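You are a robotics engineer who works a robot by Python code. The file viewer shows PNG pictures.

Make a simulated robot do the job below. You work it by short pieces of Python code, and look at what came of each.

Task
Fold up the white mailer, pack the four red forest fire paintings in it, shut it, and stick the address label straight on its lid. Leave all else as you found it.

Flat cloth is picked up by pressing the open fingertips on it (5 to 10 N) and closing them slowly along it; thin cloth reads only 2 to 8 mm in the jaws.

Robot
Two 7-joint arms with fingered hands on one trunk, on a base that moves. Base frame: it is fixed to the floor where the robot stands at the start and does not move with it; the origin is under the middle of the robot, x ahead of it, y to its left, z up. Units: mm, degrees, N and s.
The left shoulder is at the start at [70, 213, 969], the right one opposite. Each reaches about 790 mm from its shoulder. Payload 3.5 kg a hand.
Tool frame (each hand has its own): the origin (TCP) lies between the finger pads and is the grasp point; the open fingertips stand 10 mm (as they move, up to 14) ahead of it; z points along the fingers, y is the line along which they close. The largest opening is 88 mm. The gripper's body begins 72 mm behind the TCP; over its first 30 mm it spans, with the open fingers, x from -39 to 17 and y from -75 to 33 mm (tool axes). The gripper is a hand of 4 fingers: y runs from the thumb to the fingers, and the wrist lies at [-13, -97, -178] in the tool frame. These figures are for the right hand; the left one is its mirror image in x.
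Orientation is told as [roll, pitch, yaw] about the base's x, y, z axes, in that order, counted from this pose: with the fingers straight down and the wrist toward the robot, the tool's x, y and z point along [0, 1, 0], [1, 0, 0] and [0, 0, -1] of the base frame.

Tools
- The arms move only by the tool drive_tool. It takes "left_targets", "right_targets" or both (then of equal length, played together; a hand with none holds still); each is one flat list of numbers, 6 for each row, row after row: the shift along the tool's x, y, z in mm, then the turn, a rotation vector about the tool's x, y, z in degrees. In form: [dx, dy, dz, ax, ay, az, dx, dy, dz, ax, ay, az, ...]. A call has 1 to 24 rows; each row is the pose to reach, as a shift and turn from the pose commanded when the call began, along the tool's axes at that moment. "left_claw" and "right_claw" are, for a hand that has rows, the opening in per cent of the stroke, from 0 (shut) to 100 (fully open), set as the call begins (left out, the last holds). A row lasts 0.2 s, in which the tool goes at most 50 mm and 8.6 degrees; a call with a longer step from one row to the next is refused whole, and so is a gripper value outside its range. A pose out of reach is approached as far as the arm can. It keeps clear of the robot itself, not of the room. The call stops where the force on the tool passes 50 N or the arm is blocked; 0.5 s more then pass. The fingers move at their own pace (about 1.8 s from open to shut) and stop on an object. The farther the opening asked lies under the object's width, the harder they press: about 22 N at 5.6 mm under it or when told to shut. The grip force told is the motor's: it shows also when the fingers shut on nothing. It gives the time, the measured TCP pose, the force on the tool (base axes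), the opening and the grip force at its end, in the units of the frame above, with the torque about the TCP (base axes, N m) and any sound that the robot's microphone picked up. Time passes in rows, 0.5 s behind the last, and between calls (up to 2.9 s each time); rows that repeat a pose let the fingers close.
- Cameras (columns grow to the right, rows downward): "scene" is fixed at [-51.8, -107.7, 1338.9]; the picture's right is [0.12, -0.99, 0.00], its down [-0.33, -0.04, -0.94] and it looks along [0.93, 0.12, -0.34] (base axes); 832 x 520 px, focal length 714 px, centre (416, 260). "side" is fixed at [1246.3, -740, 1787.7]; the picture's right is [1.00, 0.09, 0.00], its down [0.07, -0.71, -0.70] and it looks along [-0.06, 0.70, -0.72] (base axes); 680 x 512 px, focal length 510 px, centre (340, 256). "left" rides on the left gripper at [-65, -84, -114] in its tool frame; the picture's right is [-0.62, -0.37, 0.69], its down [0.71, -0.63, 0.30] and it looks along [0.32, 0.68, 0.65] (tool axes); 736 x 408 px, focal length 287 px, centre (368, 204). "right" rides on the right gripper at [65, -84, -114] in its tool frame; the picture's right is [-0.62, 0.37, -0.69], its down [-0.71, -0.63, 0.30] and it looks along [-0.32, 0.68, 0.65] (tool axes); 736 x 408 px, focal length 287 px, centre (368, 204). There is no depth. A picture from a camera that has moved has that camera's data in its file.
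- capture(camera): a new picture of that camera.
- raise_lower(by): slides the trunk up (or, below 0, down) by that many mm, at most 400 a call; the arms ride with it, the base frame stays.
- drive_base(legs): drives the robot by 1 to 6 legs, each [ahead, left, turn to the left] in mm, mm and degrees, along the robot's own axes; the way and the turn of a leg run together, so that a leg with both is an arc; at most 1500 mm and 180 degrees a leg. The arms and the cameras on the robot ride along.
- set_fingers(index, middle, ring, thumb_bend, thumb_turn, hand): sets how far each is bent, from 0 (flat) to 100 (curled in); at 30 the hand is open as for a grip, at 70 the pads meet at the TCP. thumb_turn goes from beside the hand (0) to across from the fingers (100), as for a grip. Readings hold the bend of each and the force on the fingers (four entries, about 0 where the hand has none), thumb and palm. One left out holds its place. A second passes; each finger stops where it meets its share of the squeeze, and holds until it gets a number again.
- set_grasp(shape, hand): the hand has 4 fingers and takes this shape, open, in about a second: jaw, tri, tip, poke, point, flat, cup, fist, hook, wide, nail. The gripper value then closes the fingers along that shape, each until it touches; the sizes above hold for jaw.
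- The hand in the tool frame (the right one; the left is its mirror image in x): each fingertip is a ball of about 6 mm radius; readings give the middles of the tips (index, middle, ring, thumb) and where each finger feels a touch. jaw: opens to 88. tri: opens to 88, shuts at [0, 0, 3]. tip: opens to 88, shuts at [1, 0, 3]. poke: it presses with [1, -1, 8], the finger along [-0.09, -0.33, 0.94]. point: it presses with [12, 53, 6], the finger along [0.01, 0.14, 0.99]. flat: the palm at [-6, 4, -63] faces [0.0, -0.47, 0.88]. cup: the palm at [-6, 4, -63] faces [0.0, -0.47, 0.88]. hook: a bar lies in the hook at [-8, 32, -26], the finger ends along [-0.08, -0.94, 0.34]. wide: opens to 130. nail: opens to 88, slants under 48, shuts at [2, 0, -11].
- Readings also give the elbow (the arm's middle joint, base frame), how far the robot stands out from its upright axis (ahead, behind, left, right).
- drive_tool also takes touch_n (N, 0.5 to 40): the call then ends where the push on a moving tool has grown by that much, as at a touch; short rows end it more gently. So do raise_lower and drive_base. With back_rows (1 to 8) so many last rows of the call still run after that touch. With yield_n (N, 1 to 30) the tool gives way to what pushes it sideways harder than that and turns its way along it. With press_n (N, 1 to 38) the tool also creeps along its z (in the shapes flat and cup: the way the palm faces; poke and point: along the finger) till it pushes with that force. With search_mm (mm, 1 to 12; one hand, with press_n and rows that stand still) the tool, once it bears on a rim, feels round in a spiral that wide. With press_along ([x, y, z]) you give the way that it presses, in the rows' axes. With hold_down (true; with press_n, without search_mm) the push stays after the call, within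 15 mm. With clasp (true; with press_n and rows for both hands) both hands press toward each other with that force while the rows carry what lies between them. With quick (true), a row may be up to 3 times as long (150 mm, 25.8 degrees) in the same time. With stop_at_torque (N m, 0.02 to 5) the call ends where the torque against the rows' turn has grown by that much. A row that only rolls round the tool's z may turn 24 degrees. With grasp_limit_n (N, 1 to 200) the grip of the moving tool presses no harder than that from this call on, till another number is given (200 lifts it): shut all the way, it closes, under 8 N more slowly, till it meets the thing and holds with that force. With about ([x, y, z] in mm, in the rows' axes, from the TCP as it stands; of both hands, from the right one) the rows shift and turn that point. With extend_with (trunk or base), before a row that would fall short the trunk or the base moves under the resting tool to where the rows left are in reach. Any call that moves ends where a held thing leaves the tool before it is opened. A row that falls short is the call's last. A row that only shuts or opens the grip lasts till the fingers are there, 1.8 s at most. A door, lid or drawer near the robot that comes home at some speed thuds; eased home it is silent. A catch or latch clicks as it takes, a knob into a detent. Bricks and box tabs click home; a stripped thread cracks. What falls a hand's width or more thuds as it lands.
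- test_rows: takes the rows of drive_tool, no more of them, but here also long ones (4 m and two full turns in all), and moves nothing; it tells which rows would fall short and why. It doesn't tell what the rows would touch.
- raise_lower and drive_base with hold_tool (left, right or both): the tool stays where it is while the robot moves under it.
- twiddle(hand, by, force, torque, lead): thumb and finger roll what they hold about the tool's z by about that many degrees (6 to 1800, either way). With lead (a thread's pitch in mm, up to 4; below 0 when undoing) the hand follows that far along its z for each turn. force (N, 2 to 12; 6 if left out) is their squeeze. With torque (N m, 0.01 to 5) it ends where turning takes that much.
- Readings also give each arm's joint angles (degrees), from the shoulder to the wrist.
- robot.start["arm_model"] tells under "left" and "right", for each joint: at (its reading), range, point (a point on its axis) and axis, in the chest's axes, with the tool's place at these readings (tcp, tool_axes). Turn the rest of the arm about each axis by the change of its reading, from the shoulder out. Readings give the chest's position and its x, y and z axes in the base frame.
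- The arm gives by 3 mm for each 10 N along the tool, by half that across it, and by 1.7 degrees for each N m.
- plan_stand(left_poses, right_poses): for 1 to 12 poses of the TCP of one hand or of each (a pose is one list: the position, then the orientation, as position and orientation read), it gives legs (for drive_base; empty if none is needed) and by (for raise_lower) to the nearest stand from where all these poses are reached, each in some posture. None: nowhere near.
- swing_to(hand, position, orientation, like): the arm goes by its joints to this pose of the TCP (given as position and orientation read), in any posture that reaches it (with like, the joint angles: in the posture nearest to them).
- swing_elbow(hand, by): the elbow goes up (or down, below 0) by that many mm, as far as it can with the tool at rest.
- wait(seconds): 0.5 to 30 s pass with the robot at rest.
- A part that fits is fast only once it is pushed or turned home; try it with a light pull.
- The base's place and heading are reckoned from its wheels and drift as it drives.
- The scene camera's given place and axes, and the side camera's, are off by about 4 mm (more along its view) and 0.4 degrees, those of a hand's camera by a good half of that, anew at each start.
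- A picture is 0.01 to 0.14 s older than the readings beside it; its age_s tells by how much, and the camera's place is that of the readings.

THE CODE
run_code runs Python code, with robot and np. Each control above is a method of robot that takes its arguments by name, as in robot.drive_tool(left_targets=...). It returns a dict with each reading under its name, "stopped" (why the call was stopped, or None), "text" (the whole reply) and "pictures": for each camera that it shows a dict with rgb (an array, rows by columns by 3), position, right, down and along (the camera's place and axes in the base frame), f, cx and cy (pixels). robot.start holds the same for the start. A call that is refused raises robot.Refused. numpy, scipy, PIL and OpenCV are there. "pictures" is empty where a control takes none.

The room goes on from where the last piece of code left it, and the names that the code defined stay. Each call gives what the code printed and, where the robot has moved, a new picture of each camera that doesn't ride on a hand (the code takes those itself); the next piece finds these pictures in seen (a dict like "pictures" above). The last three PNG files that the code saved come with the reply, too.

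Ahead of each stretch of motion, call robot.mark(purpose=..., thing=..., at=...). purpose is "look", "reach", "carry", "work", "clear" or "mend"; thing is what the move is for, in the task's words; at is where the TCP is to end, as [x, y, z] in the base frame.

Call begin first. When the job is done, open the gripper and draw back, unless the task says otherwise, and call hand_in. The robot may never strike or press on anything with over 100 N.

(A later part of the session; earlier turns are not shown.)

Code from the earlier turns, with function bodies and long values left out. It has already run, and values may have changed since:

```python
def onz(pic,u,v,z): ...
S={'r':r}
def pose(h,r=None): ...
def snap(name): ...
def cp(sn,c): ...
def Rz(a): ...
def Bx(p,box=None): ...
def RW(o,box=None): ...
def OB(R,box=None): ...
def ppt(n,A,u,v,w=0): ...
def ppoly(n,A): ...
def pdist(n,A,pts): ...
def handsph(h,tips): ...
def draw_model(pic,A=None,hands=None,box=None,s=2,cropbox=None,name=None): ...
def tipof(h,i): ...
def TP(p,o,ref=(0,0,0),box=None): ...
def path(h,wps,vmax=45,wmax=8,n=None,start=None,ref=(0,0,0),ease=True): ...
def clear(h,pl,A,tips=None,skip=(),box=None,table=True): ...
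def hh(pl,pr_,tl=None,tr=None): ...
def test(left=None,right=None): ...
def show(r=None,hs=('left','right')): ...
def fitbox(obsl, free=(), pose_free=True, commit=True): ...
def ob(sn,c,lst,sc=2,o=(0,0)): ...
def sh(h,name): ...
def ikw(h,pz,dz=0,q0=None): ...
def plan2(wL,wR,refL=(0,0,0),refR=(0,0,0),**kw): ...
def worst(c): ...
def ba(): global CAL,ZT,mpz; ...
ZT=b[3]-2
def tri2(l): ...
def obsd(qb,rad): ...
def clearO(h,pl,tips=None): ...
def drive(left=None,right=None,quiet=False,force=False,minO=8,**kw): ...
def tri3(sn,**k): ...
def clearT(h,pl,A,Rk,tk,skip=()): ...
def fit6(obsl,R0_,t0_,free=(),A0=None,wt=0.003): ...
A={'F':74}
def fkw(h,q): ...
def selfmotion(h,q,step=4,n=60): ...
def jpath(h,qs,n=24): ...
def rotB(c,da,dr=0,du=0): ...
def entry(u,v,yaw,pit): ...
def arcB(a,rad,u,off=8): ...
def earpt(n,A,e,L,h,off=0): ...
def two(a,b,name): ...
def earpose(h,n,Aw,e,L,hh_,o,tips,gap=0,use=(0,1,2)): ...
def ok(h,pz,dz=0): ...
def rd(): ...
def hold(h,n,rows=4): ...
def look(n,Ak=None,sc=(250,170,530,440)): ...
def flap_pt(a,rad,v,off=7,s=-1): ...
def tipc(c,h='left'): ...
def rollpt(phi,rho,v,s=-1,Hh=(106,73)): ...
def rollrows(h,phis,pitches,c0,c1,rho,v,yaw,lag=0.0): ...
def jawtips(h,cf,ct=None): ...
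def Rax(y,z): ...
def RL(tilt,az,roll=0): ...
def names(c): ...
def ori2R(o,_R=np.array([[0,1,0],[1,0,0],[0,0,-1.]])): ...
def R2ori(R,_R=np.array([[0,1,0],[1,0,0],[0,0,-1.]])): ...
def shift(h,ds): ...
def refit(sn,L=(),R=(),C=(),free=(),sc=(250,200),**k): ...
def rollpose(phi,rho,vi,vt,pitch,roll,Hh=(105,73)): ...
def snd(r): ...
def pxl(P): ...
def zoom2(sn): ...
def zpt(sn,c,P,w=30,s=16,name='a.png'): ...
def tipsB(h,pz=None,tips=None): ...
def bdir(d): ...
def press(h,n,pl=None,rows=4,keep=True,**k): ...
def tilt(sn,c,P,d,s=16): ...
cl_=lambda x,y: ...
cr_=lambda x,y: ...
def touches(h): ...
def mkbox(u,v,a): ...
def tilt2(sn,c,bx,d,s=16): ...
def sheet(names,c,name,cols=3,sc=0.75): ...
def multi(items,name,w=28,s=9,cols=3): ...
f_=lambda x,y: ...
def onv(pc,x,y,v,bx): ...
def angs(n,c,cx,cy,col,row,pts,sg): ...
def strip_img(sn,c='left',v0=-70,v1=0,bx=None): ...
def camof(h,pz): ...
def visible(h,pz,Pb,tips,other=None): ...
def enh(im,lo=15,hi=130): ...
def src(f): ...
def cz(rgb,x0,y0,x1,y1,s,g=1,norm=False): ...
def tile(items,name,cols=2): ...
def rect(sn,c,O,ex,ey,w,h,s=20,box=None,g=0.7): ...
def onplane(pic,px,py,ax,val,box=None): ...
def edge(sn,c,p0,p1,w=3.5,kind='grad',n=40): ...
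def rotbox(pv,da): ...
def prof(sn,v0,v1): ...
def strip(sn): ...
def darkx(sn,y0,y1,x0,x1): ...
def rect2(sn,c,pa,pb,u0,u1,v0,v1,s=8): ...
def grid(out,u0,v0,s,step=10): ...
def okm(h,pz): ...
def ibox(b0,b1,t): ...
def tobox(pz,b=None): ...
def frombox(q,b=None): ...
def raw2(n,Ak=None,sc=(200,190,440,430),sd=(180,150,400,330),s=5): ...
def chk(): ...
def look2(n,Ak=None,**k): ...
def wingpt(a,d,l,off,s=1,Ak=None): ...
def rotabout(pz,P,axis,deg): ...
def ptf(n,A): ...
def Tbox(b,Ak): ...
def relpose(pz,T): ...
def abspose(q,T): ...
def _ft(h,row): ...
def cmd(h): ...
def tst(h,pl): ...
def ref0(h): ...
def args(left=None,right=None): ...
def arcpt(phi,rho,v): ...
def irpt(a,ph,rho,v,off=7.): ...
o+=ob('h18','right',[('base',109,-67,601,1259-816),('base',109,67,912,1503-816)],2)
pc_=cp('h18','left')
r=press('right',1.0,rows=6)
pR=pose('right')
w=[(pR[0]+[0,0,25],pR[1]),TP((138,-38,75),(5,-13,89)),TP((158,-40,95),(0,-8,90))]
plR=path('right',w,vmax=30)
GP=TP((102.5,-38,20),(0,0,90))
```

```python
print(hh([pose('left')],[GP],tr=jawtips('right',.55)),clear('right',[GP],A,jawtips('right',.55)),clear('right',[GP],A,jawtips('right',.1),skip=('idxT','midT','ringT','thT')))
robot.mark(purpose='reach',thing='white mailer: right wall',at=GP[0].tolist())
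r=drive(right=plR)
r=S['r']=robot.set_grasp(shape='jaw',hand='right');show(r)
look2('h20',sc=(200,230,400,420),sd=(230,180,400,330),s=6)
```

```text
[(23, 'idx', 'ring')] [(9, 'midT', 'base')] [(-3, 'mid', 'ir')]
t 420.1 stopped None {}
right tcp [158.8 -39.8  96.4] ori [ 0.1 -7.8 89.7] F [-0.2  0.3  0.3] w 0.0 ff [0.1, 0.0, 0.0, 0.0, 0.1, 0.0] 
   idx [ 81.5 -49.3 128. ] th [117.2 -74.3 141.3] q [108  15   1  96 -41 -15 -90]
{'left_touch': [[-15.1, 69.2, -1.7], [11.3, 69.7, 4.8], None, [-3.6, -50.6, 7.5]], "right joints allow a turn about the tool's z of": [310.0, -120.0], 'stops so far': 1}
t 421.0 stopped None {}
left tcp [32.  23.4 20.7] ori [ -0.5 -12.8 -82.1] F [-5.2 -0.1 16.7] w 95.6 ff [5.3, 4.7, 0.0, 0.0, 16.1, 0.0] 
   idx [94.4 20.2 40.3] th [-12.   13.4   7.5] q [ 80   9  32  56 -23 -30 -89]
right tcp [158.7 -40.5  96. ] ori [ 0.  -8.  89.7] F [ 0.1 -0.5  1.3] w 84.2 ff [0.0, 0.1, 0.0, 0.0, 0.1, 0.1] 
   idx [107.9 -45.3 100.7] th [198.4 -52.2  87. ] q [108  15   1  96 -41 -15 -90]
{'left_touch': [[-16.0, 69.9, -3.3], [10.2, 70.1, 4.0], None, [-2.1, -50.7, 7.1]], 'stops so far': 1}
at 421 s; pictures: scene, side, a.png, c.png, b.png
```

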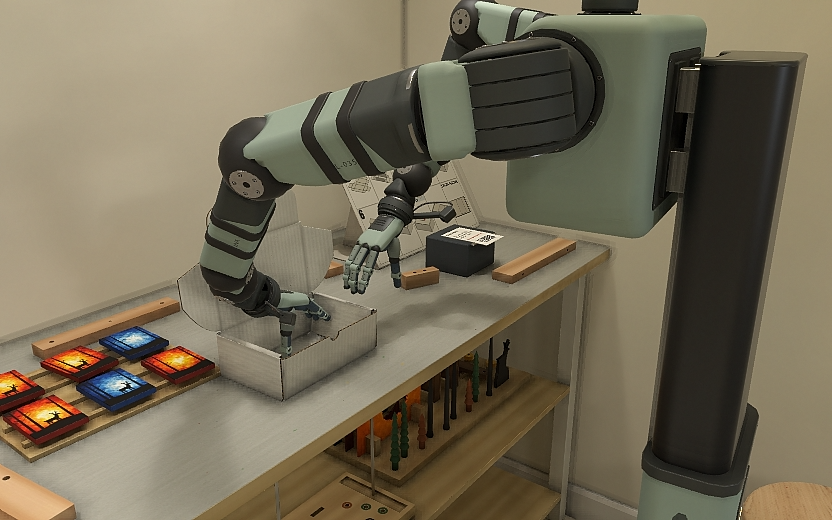

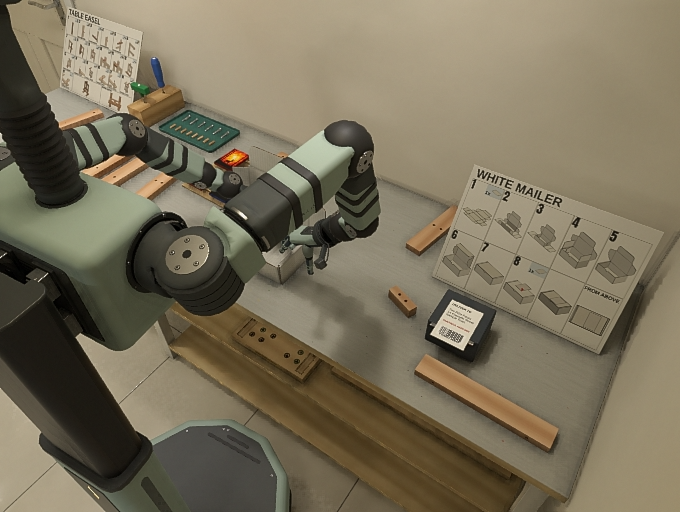

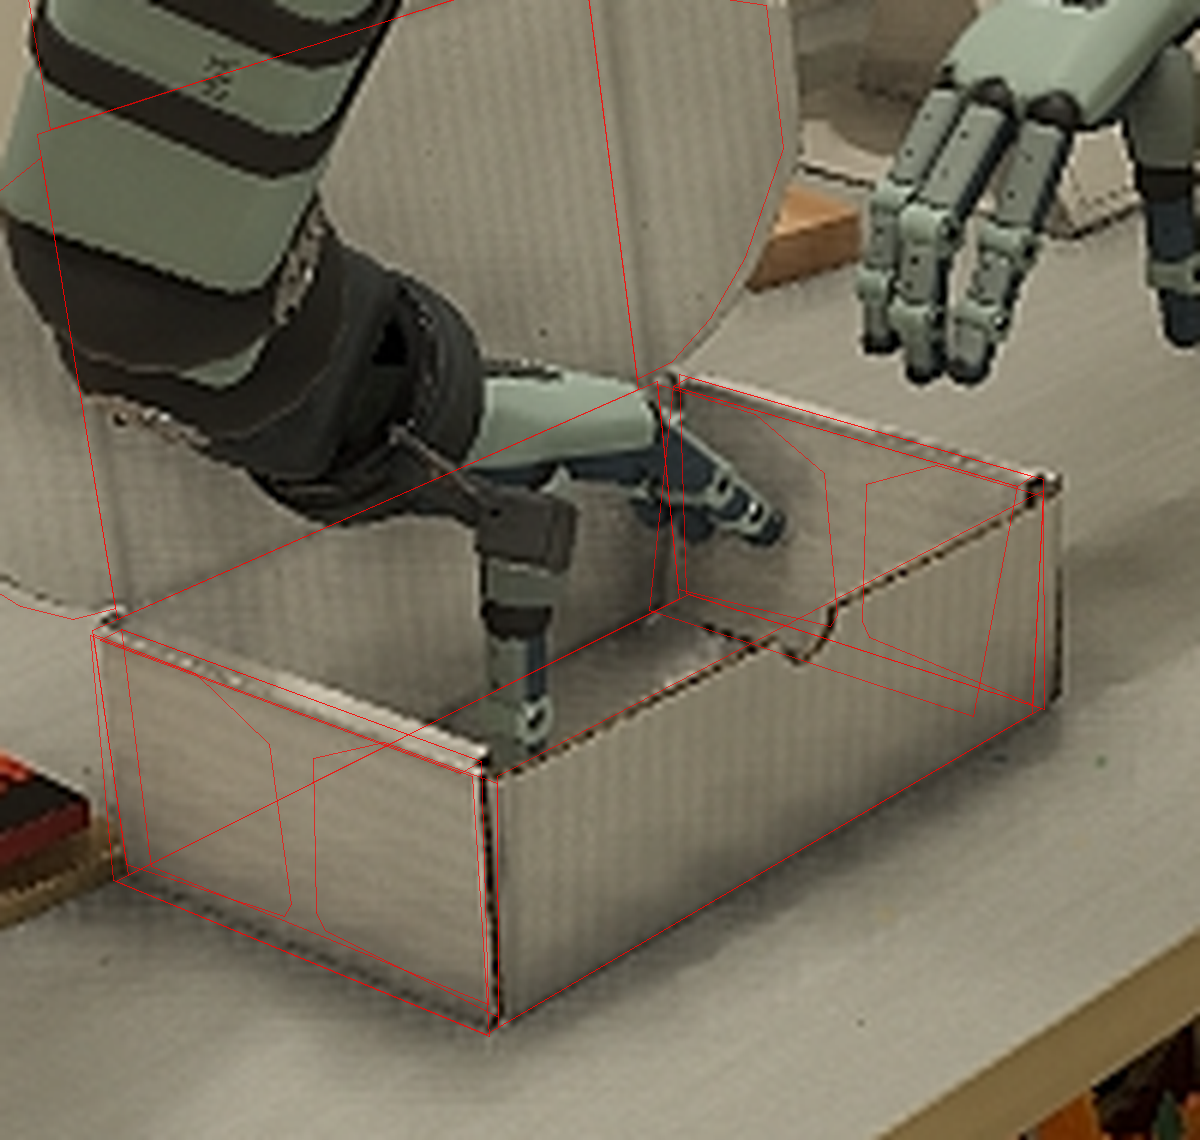

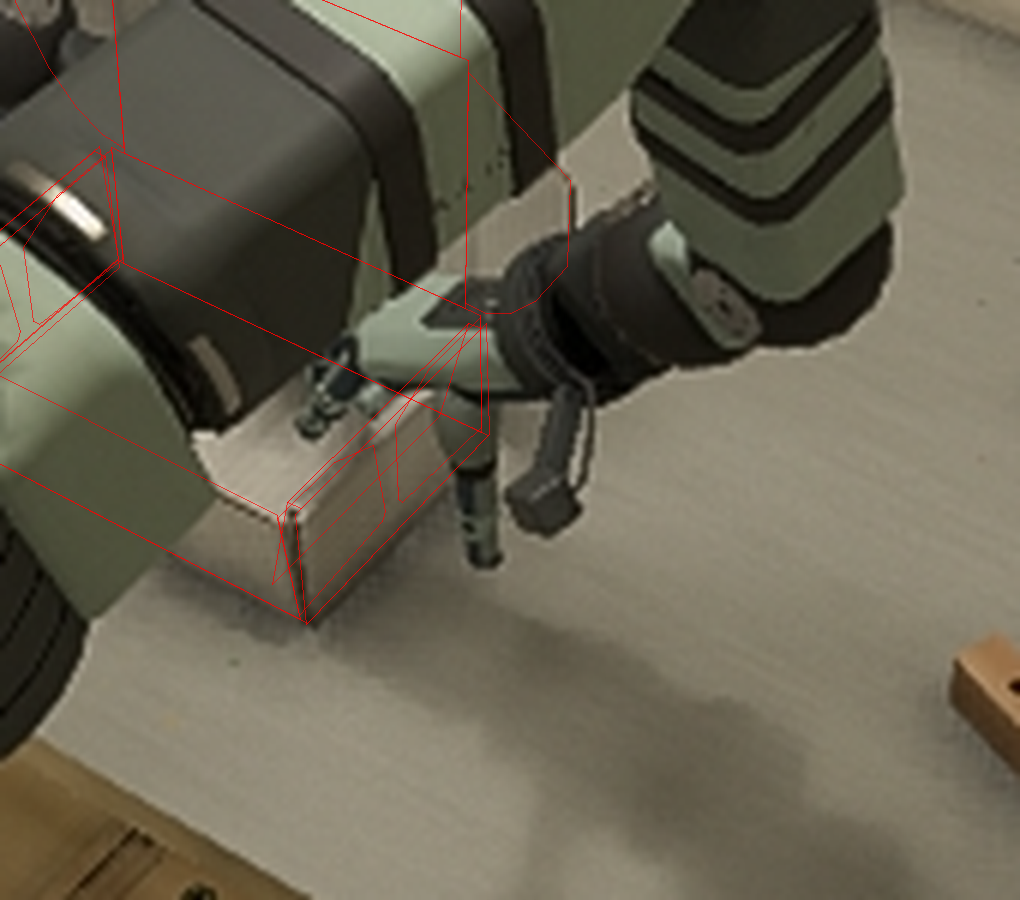

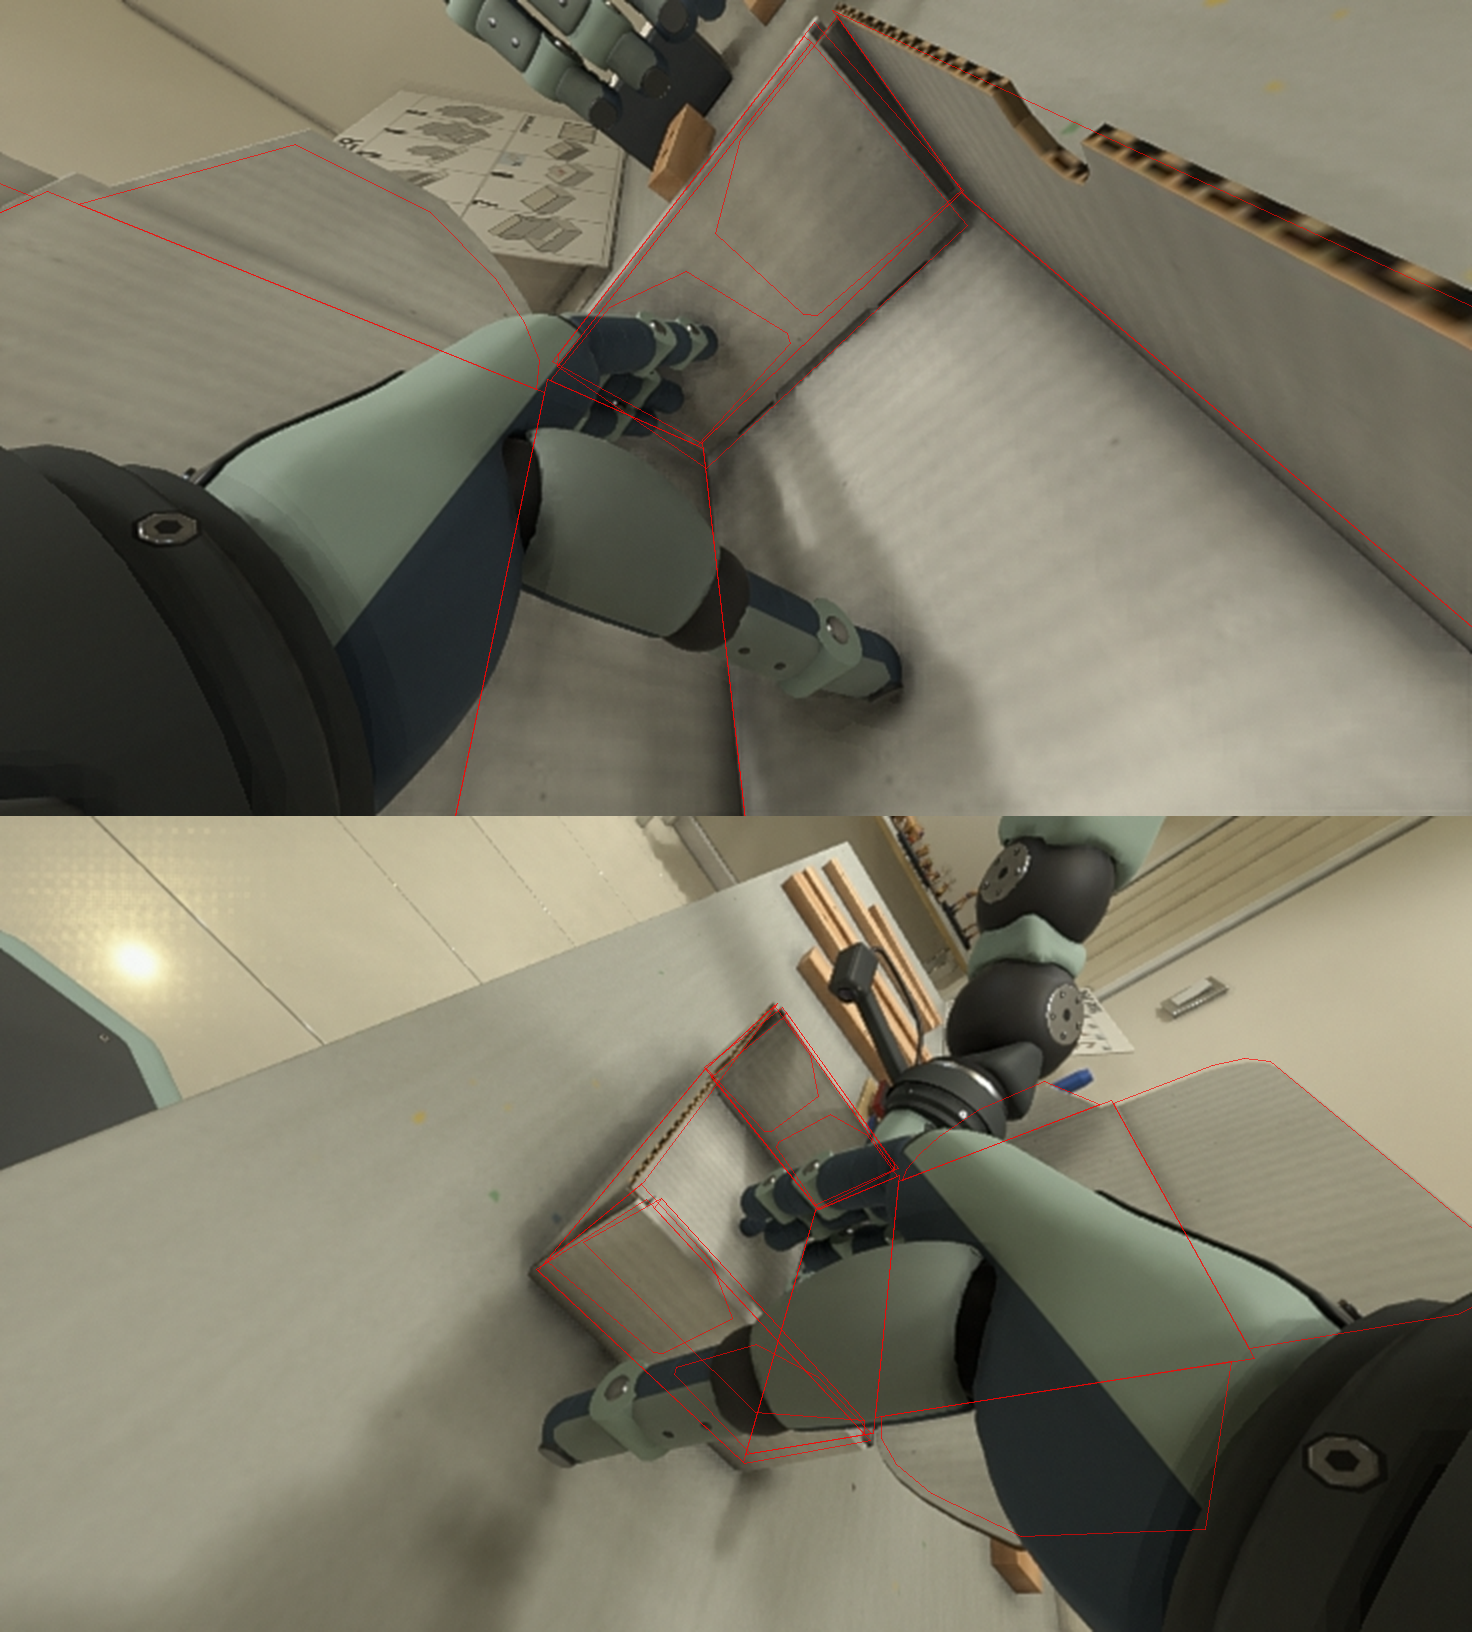

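```python
o=ob('h20','scene',[('base',-109,-67,497,1026),('base',109,-67,1059,701),('base',-109,67,127,866)],6,(200,230))
o+=ob('h20','side',[('base',109,-67,314,625)],6,(230,180))
o+=ob('h20','left',[('wr',158,238,311,129),('lid',97,266,76,173),('F',105,-137,838,8)],2)
o+=ob('h20','right',[('base',109,-67,531,1273-816),('base',109,67,741,1470-816),('F',105,-137,632,1188-816)],2)
fitbox(o,free=('B','F','wr'))
pc_=cp('h20','left')
for px in [(880/2,307/2),(927/2,260/2),(738/2,437/2),(772/2,405/2)]: print(Bx(onz(pc_,*px,ZT+2)))
print(tipsB('left'))
GP=TP((102.5,-38,21),(0,0,90))
w=[TP((112,-38,88),(0,-2,90)),TP((101,-38,62),(0,0,90)),GP]
plR=path('right',w,vmax=20);print(len(plR),clear('right',plR,A,jawtips('right',.6)),min(hh([pose('left')],plR,tr=jawtips('right',.6))))
robot.mark(purpose='reach',thing='white mailer: right wall',at=GP[0].tolist())
r=drive(right=plR,right_claw=55);show(r,('left',));print(tipsB('right'))
look2('h21',sc=(200,230,400,420),sd=(230,180,400,330),s=6)
```

```text
box in BOX0 [-159.5   69.6    0. ] -3.68 {'B': np.float64(86.1), 'F': np.float64(85.3), 'wr': np.float64(11.3)} res [-0.7 -1.  -0.3  0.1  0.9 -0.4 -0.2  0.7 -1.1 -0.1 -1.9 -0.1 -3.1 -2.5 -0.7  0.5 -1.5  1.9  2.2 -1.2]
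[ 86.1 -24.3   2. ]
[ 87.9 -44.6   2. ]
[85.5 47.6  2. ]
[86.1 28.2  2. ]
[[ 87.7  21.9  40.3]
 [ 86.8  46.5  36.5]
 [ 81.2  57.8  39.4]
 [-18.4  12.8   7.5]]
7 [(18, 'midT', 'or'), (19, 'midT', 'ir'), (23, 'idxT', 'tr'), (17, 'thT', 'or'), (17, 'thT', 'or'), (15, 'th', 'tr'), (10, 'midT', 'base')] (20, 'idx', 'ring')
t 422.9 stopped None {}
right tcp [101.4 -38.4  20.8] ori [ 0.  -0.2 90.3] F [-0.8 -0.2 -0.7] w 47.3 ff [0.0, 0.0, 0.0, 0.0, 0.1, 0.0] 
   idx [ 71.7 -43.8  17.6] th [131.4 -38.3  18.1] q [ 96   4   6  85 -32  -8 -82]
{'left_touch': [[-5.8, 69.1, -2.7], [4.3, 67.5, 4.8], None, [-3.5, -52.8, 6.5]], "right joints allow a turn about the tool's z of": [170.0, -150.0], 'stops so far': 1}
t 422.9 stopped None {}
left tcp [25.6 20.2 21. ] ori [ -0.6 -13.2 -81.6] F [-3.1 -2.6 14.1] w 95.4 ff [6.2, 1.1, 0.0, 0.0, 12.0, 0.0] 
   idx [85.3 25.8 40.2] th [-19.4  12.2   8.2] q [ 79   9  32  56 -23 -31 -89]
{'left_touch': [[-5.8, 69.1, -2.7], [4.3, 67.5, 4.8], None, [-3.5, -52.8, 6.5]], "right joints allow a turn about the tool's z of": [170.0, -150.0], 'stops so far': 1}
[[ 71.7 -43.8  17.6]
 [ 71.7 -28.8  17.4]
 [ 70.7 -16.   20.6]
 [131.4 -38.3  18.1]]
at 423 s; pictures: scene, side, a.png, c.png, b.png
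```

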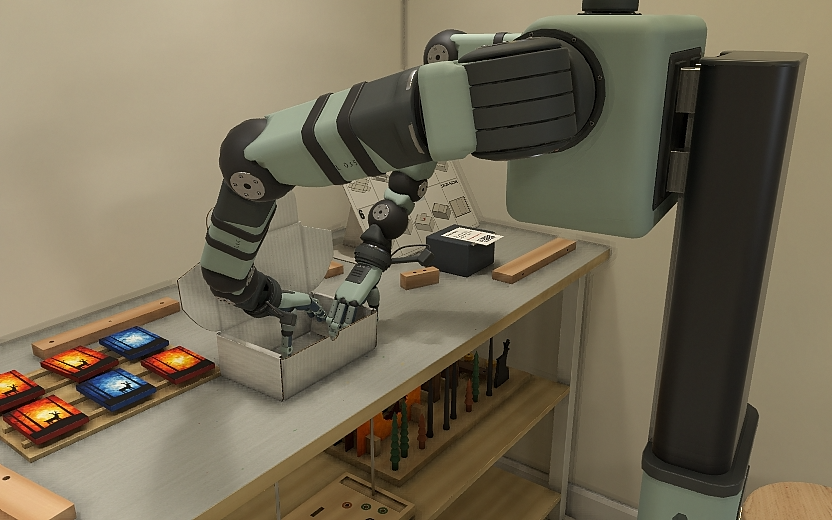

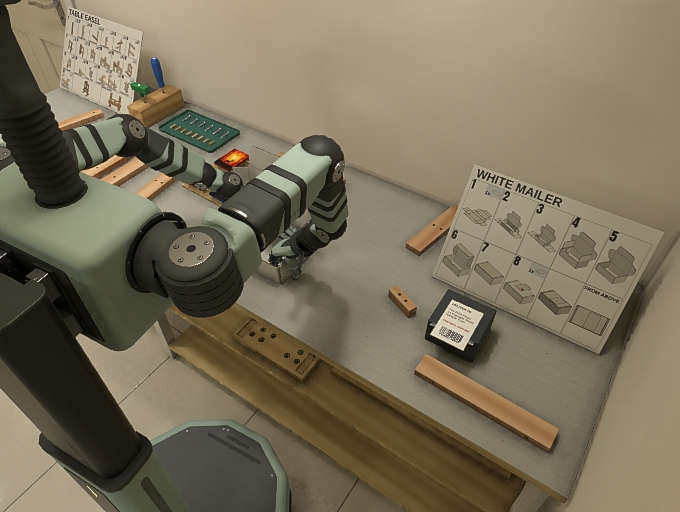

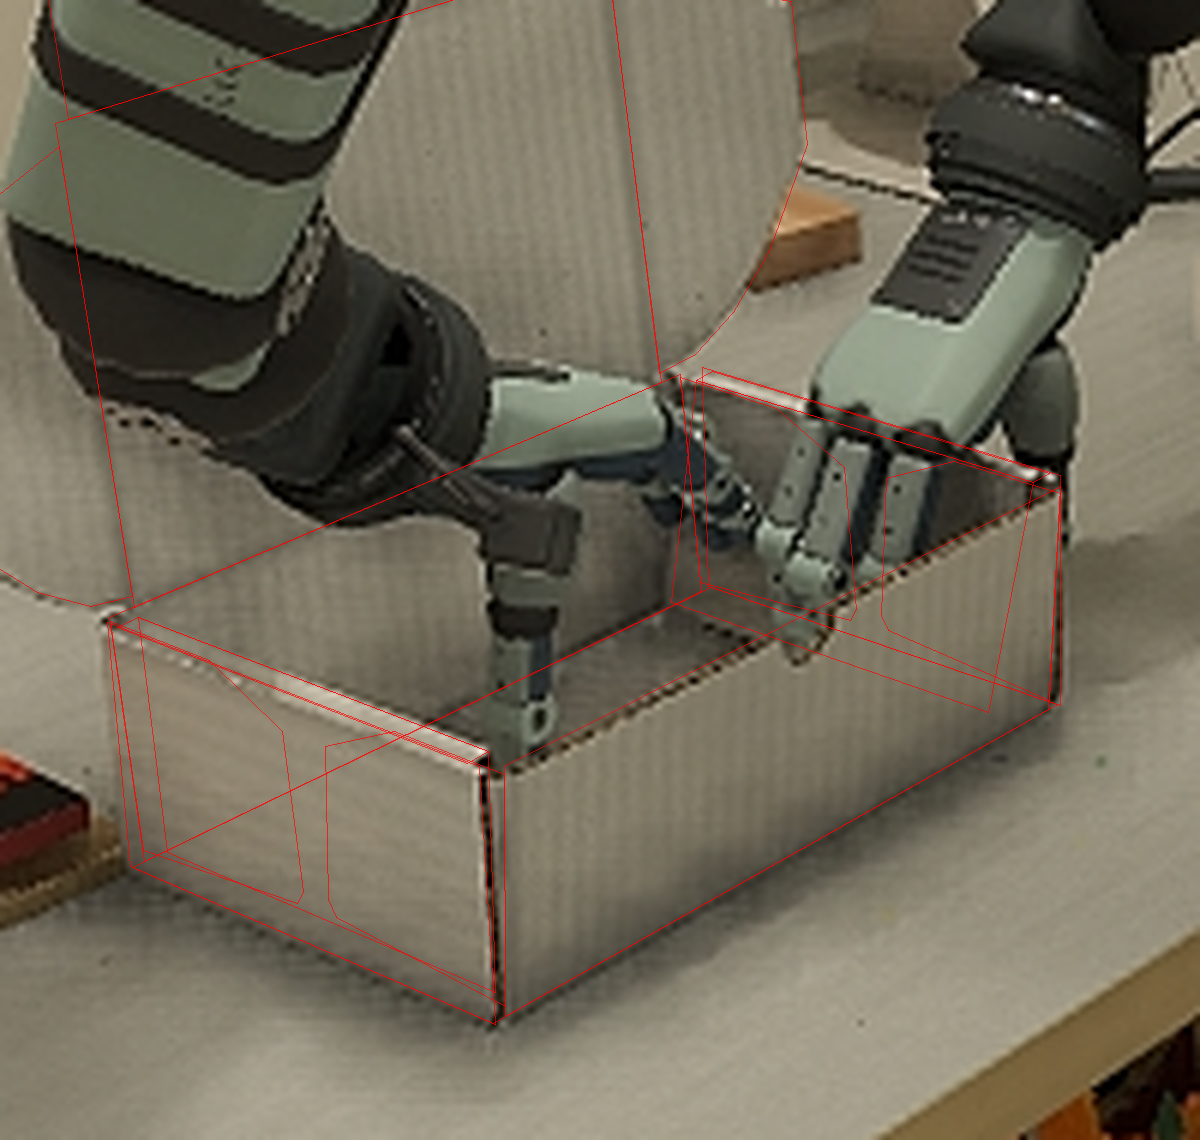

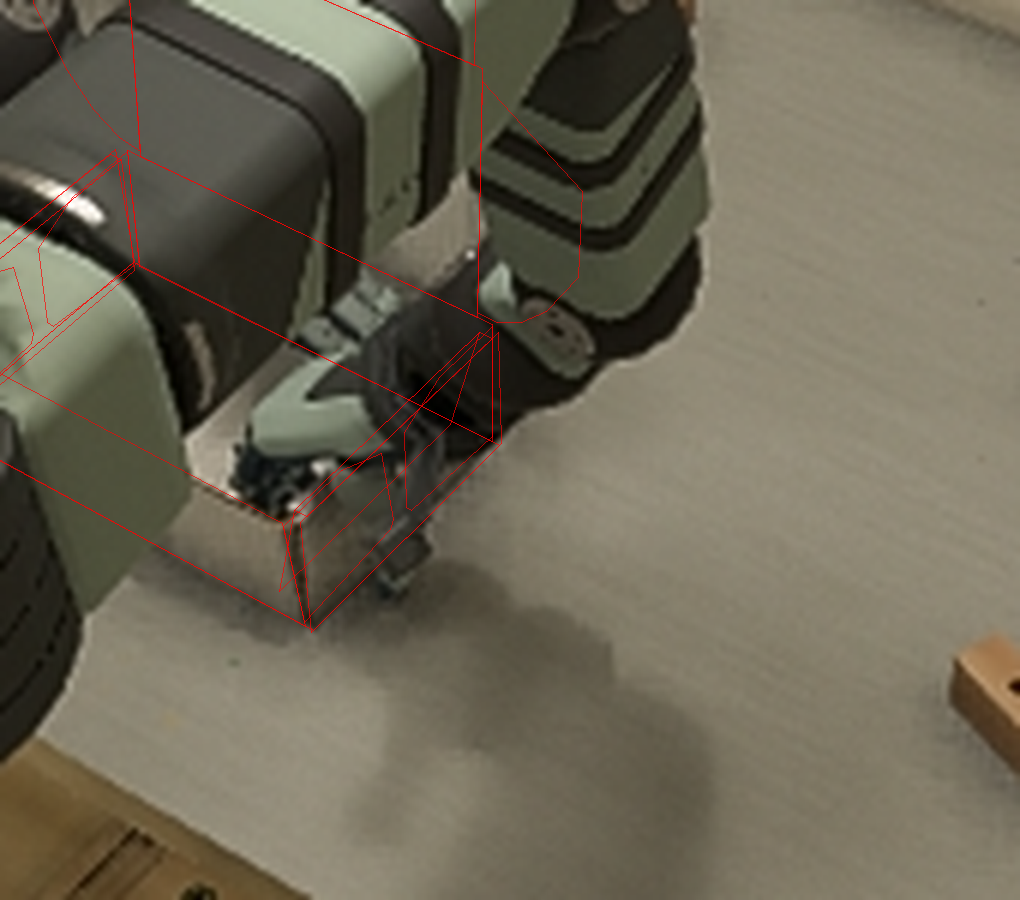

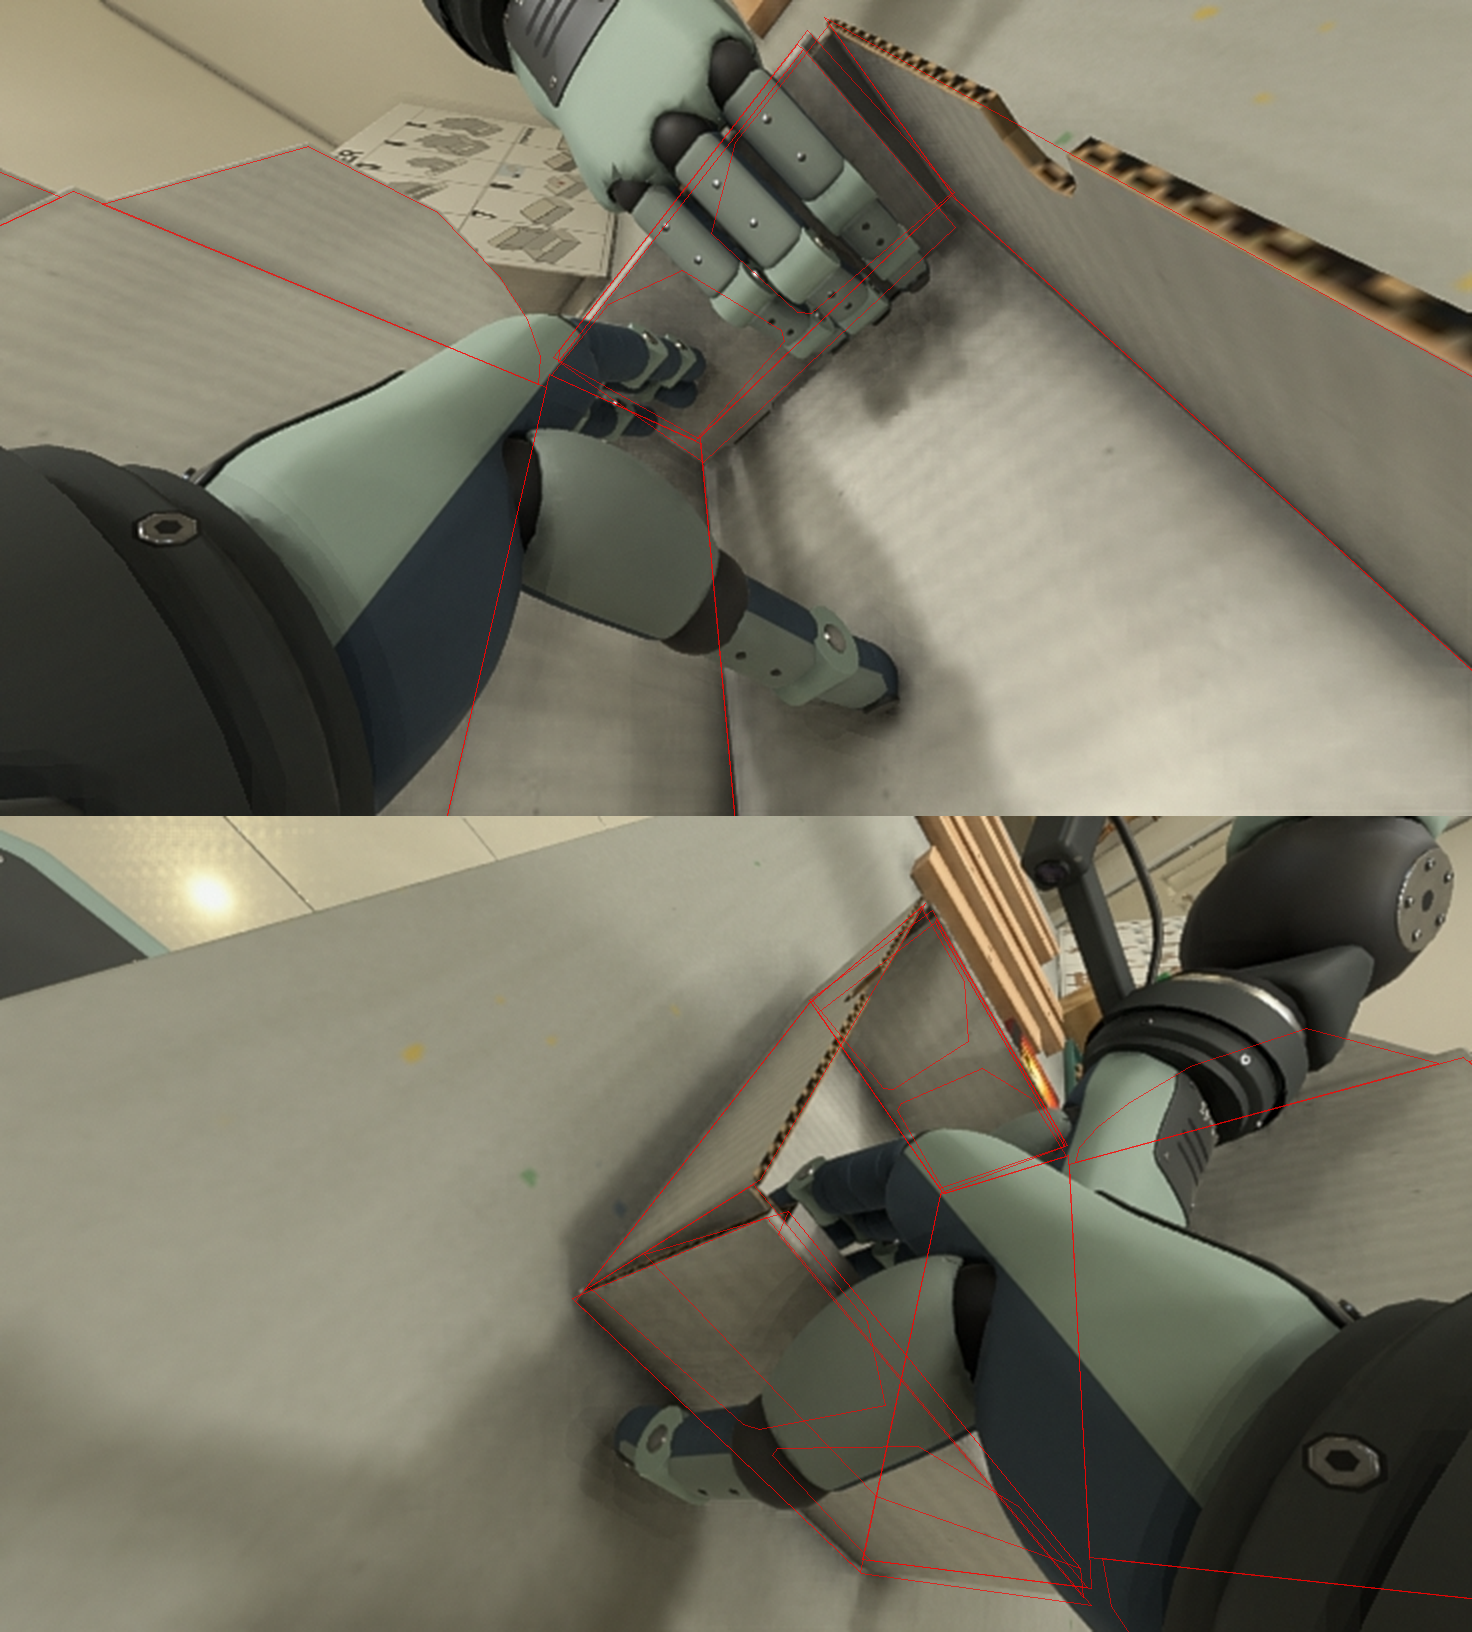

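```python
robot.mark(purpose='work',thing='white mailer: right inner panel',at=pose('right')[0].tolist())
r=S['r']=robot.drive_tool(right_targets=[0.]*6,right_claw=0);show(r);print(tipsB('right'),r.get('heard'))
A.update(tr=90,ir=88);A['or']=90
look2('h22',sc=(200,230,400,420),sd=(230,180,400,330),s=6)
```

```text
t 425.0 stopped None {}
left tcp [27.  23.9 22. ] ori [ -0.6 -13.  -80.7] F [-0.3  0.4 14.3] w 97.5 ff [1.1, 2.0, 0.0, 0.0, 14.3, 0.0] 
   idx [87.5 22.2 41.2] th [-18.2  12.7   8.9] q [ 80   9  32  56 -23 -30 -89]
right tcp [103.6 -38.   21. ] ori [ 0.  -0.1 90.3] F [ 2.  -0.4  0. ] w 18.3 ff [6.2, 1.5, 1.0, 0.0, 10.8, 0.1] 
   idx [ 88.6 -42.4  18. ] th [114.2 -38.1  18.8] q [ 96   4   6  86 -32  -8 -82]
{'left_mean force': [-2.47, 2.1, 15.37], 'left_touch': [[-15.8, 69.3, -2.8], [9.5, 71.1, 4.0], None, [-1.9, -53.3, 6.6]], 'right_mean force': [-0.52, 0.22, 0.45], 'right_touch': [[5.1, 10.3, 4.2], [-8.5, 10.8, 2.5], [-22.3, 11.5, 0.9], [-0.5, -7.3, 1.9]], "right joints allow a turn about the tool's z of": [170.0, -150.0], 'stops so far': 1}
[[ 88.6 -42.4  18. ]
 [ 87.  -29.1  18.6]
 [ 87.9 -15.1  20.9]
 [114.2 -38.1  18.8]] None
at 425 s; pictures: scene, side, a.png, c.png, b.png
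```

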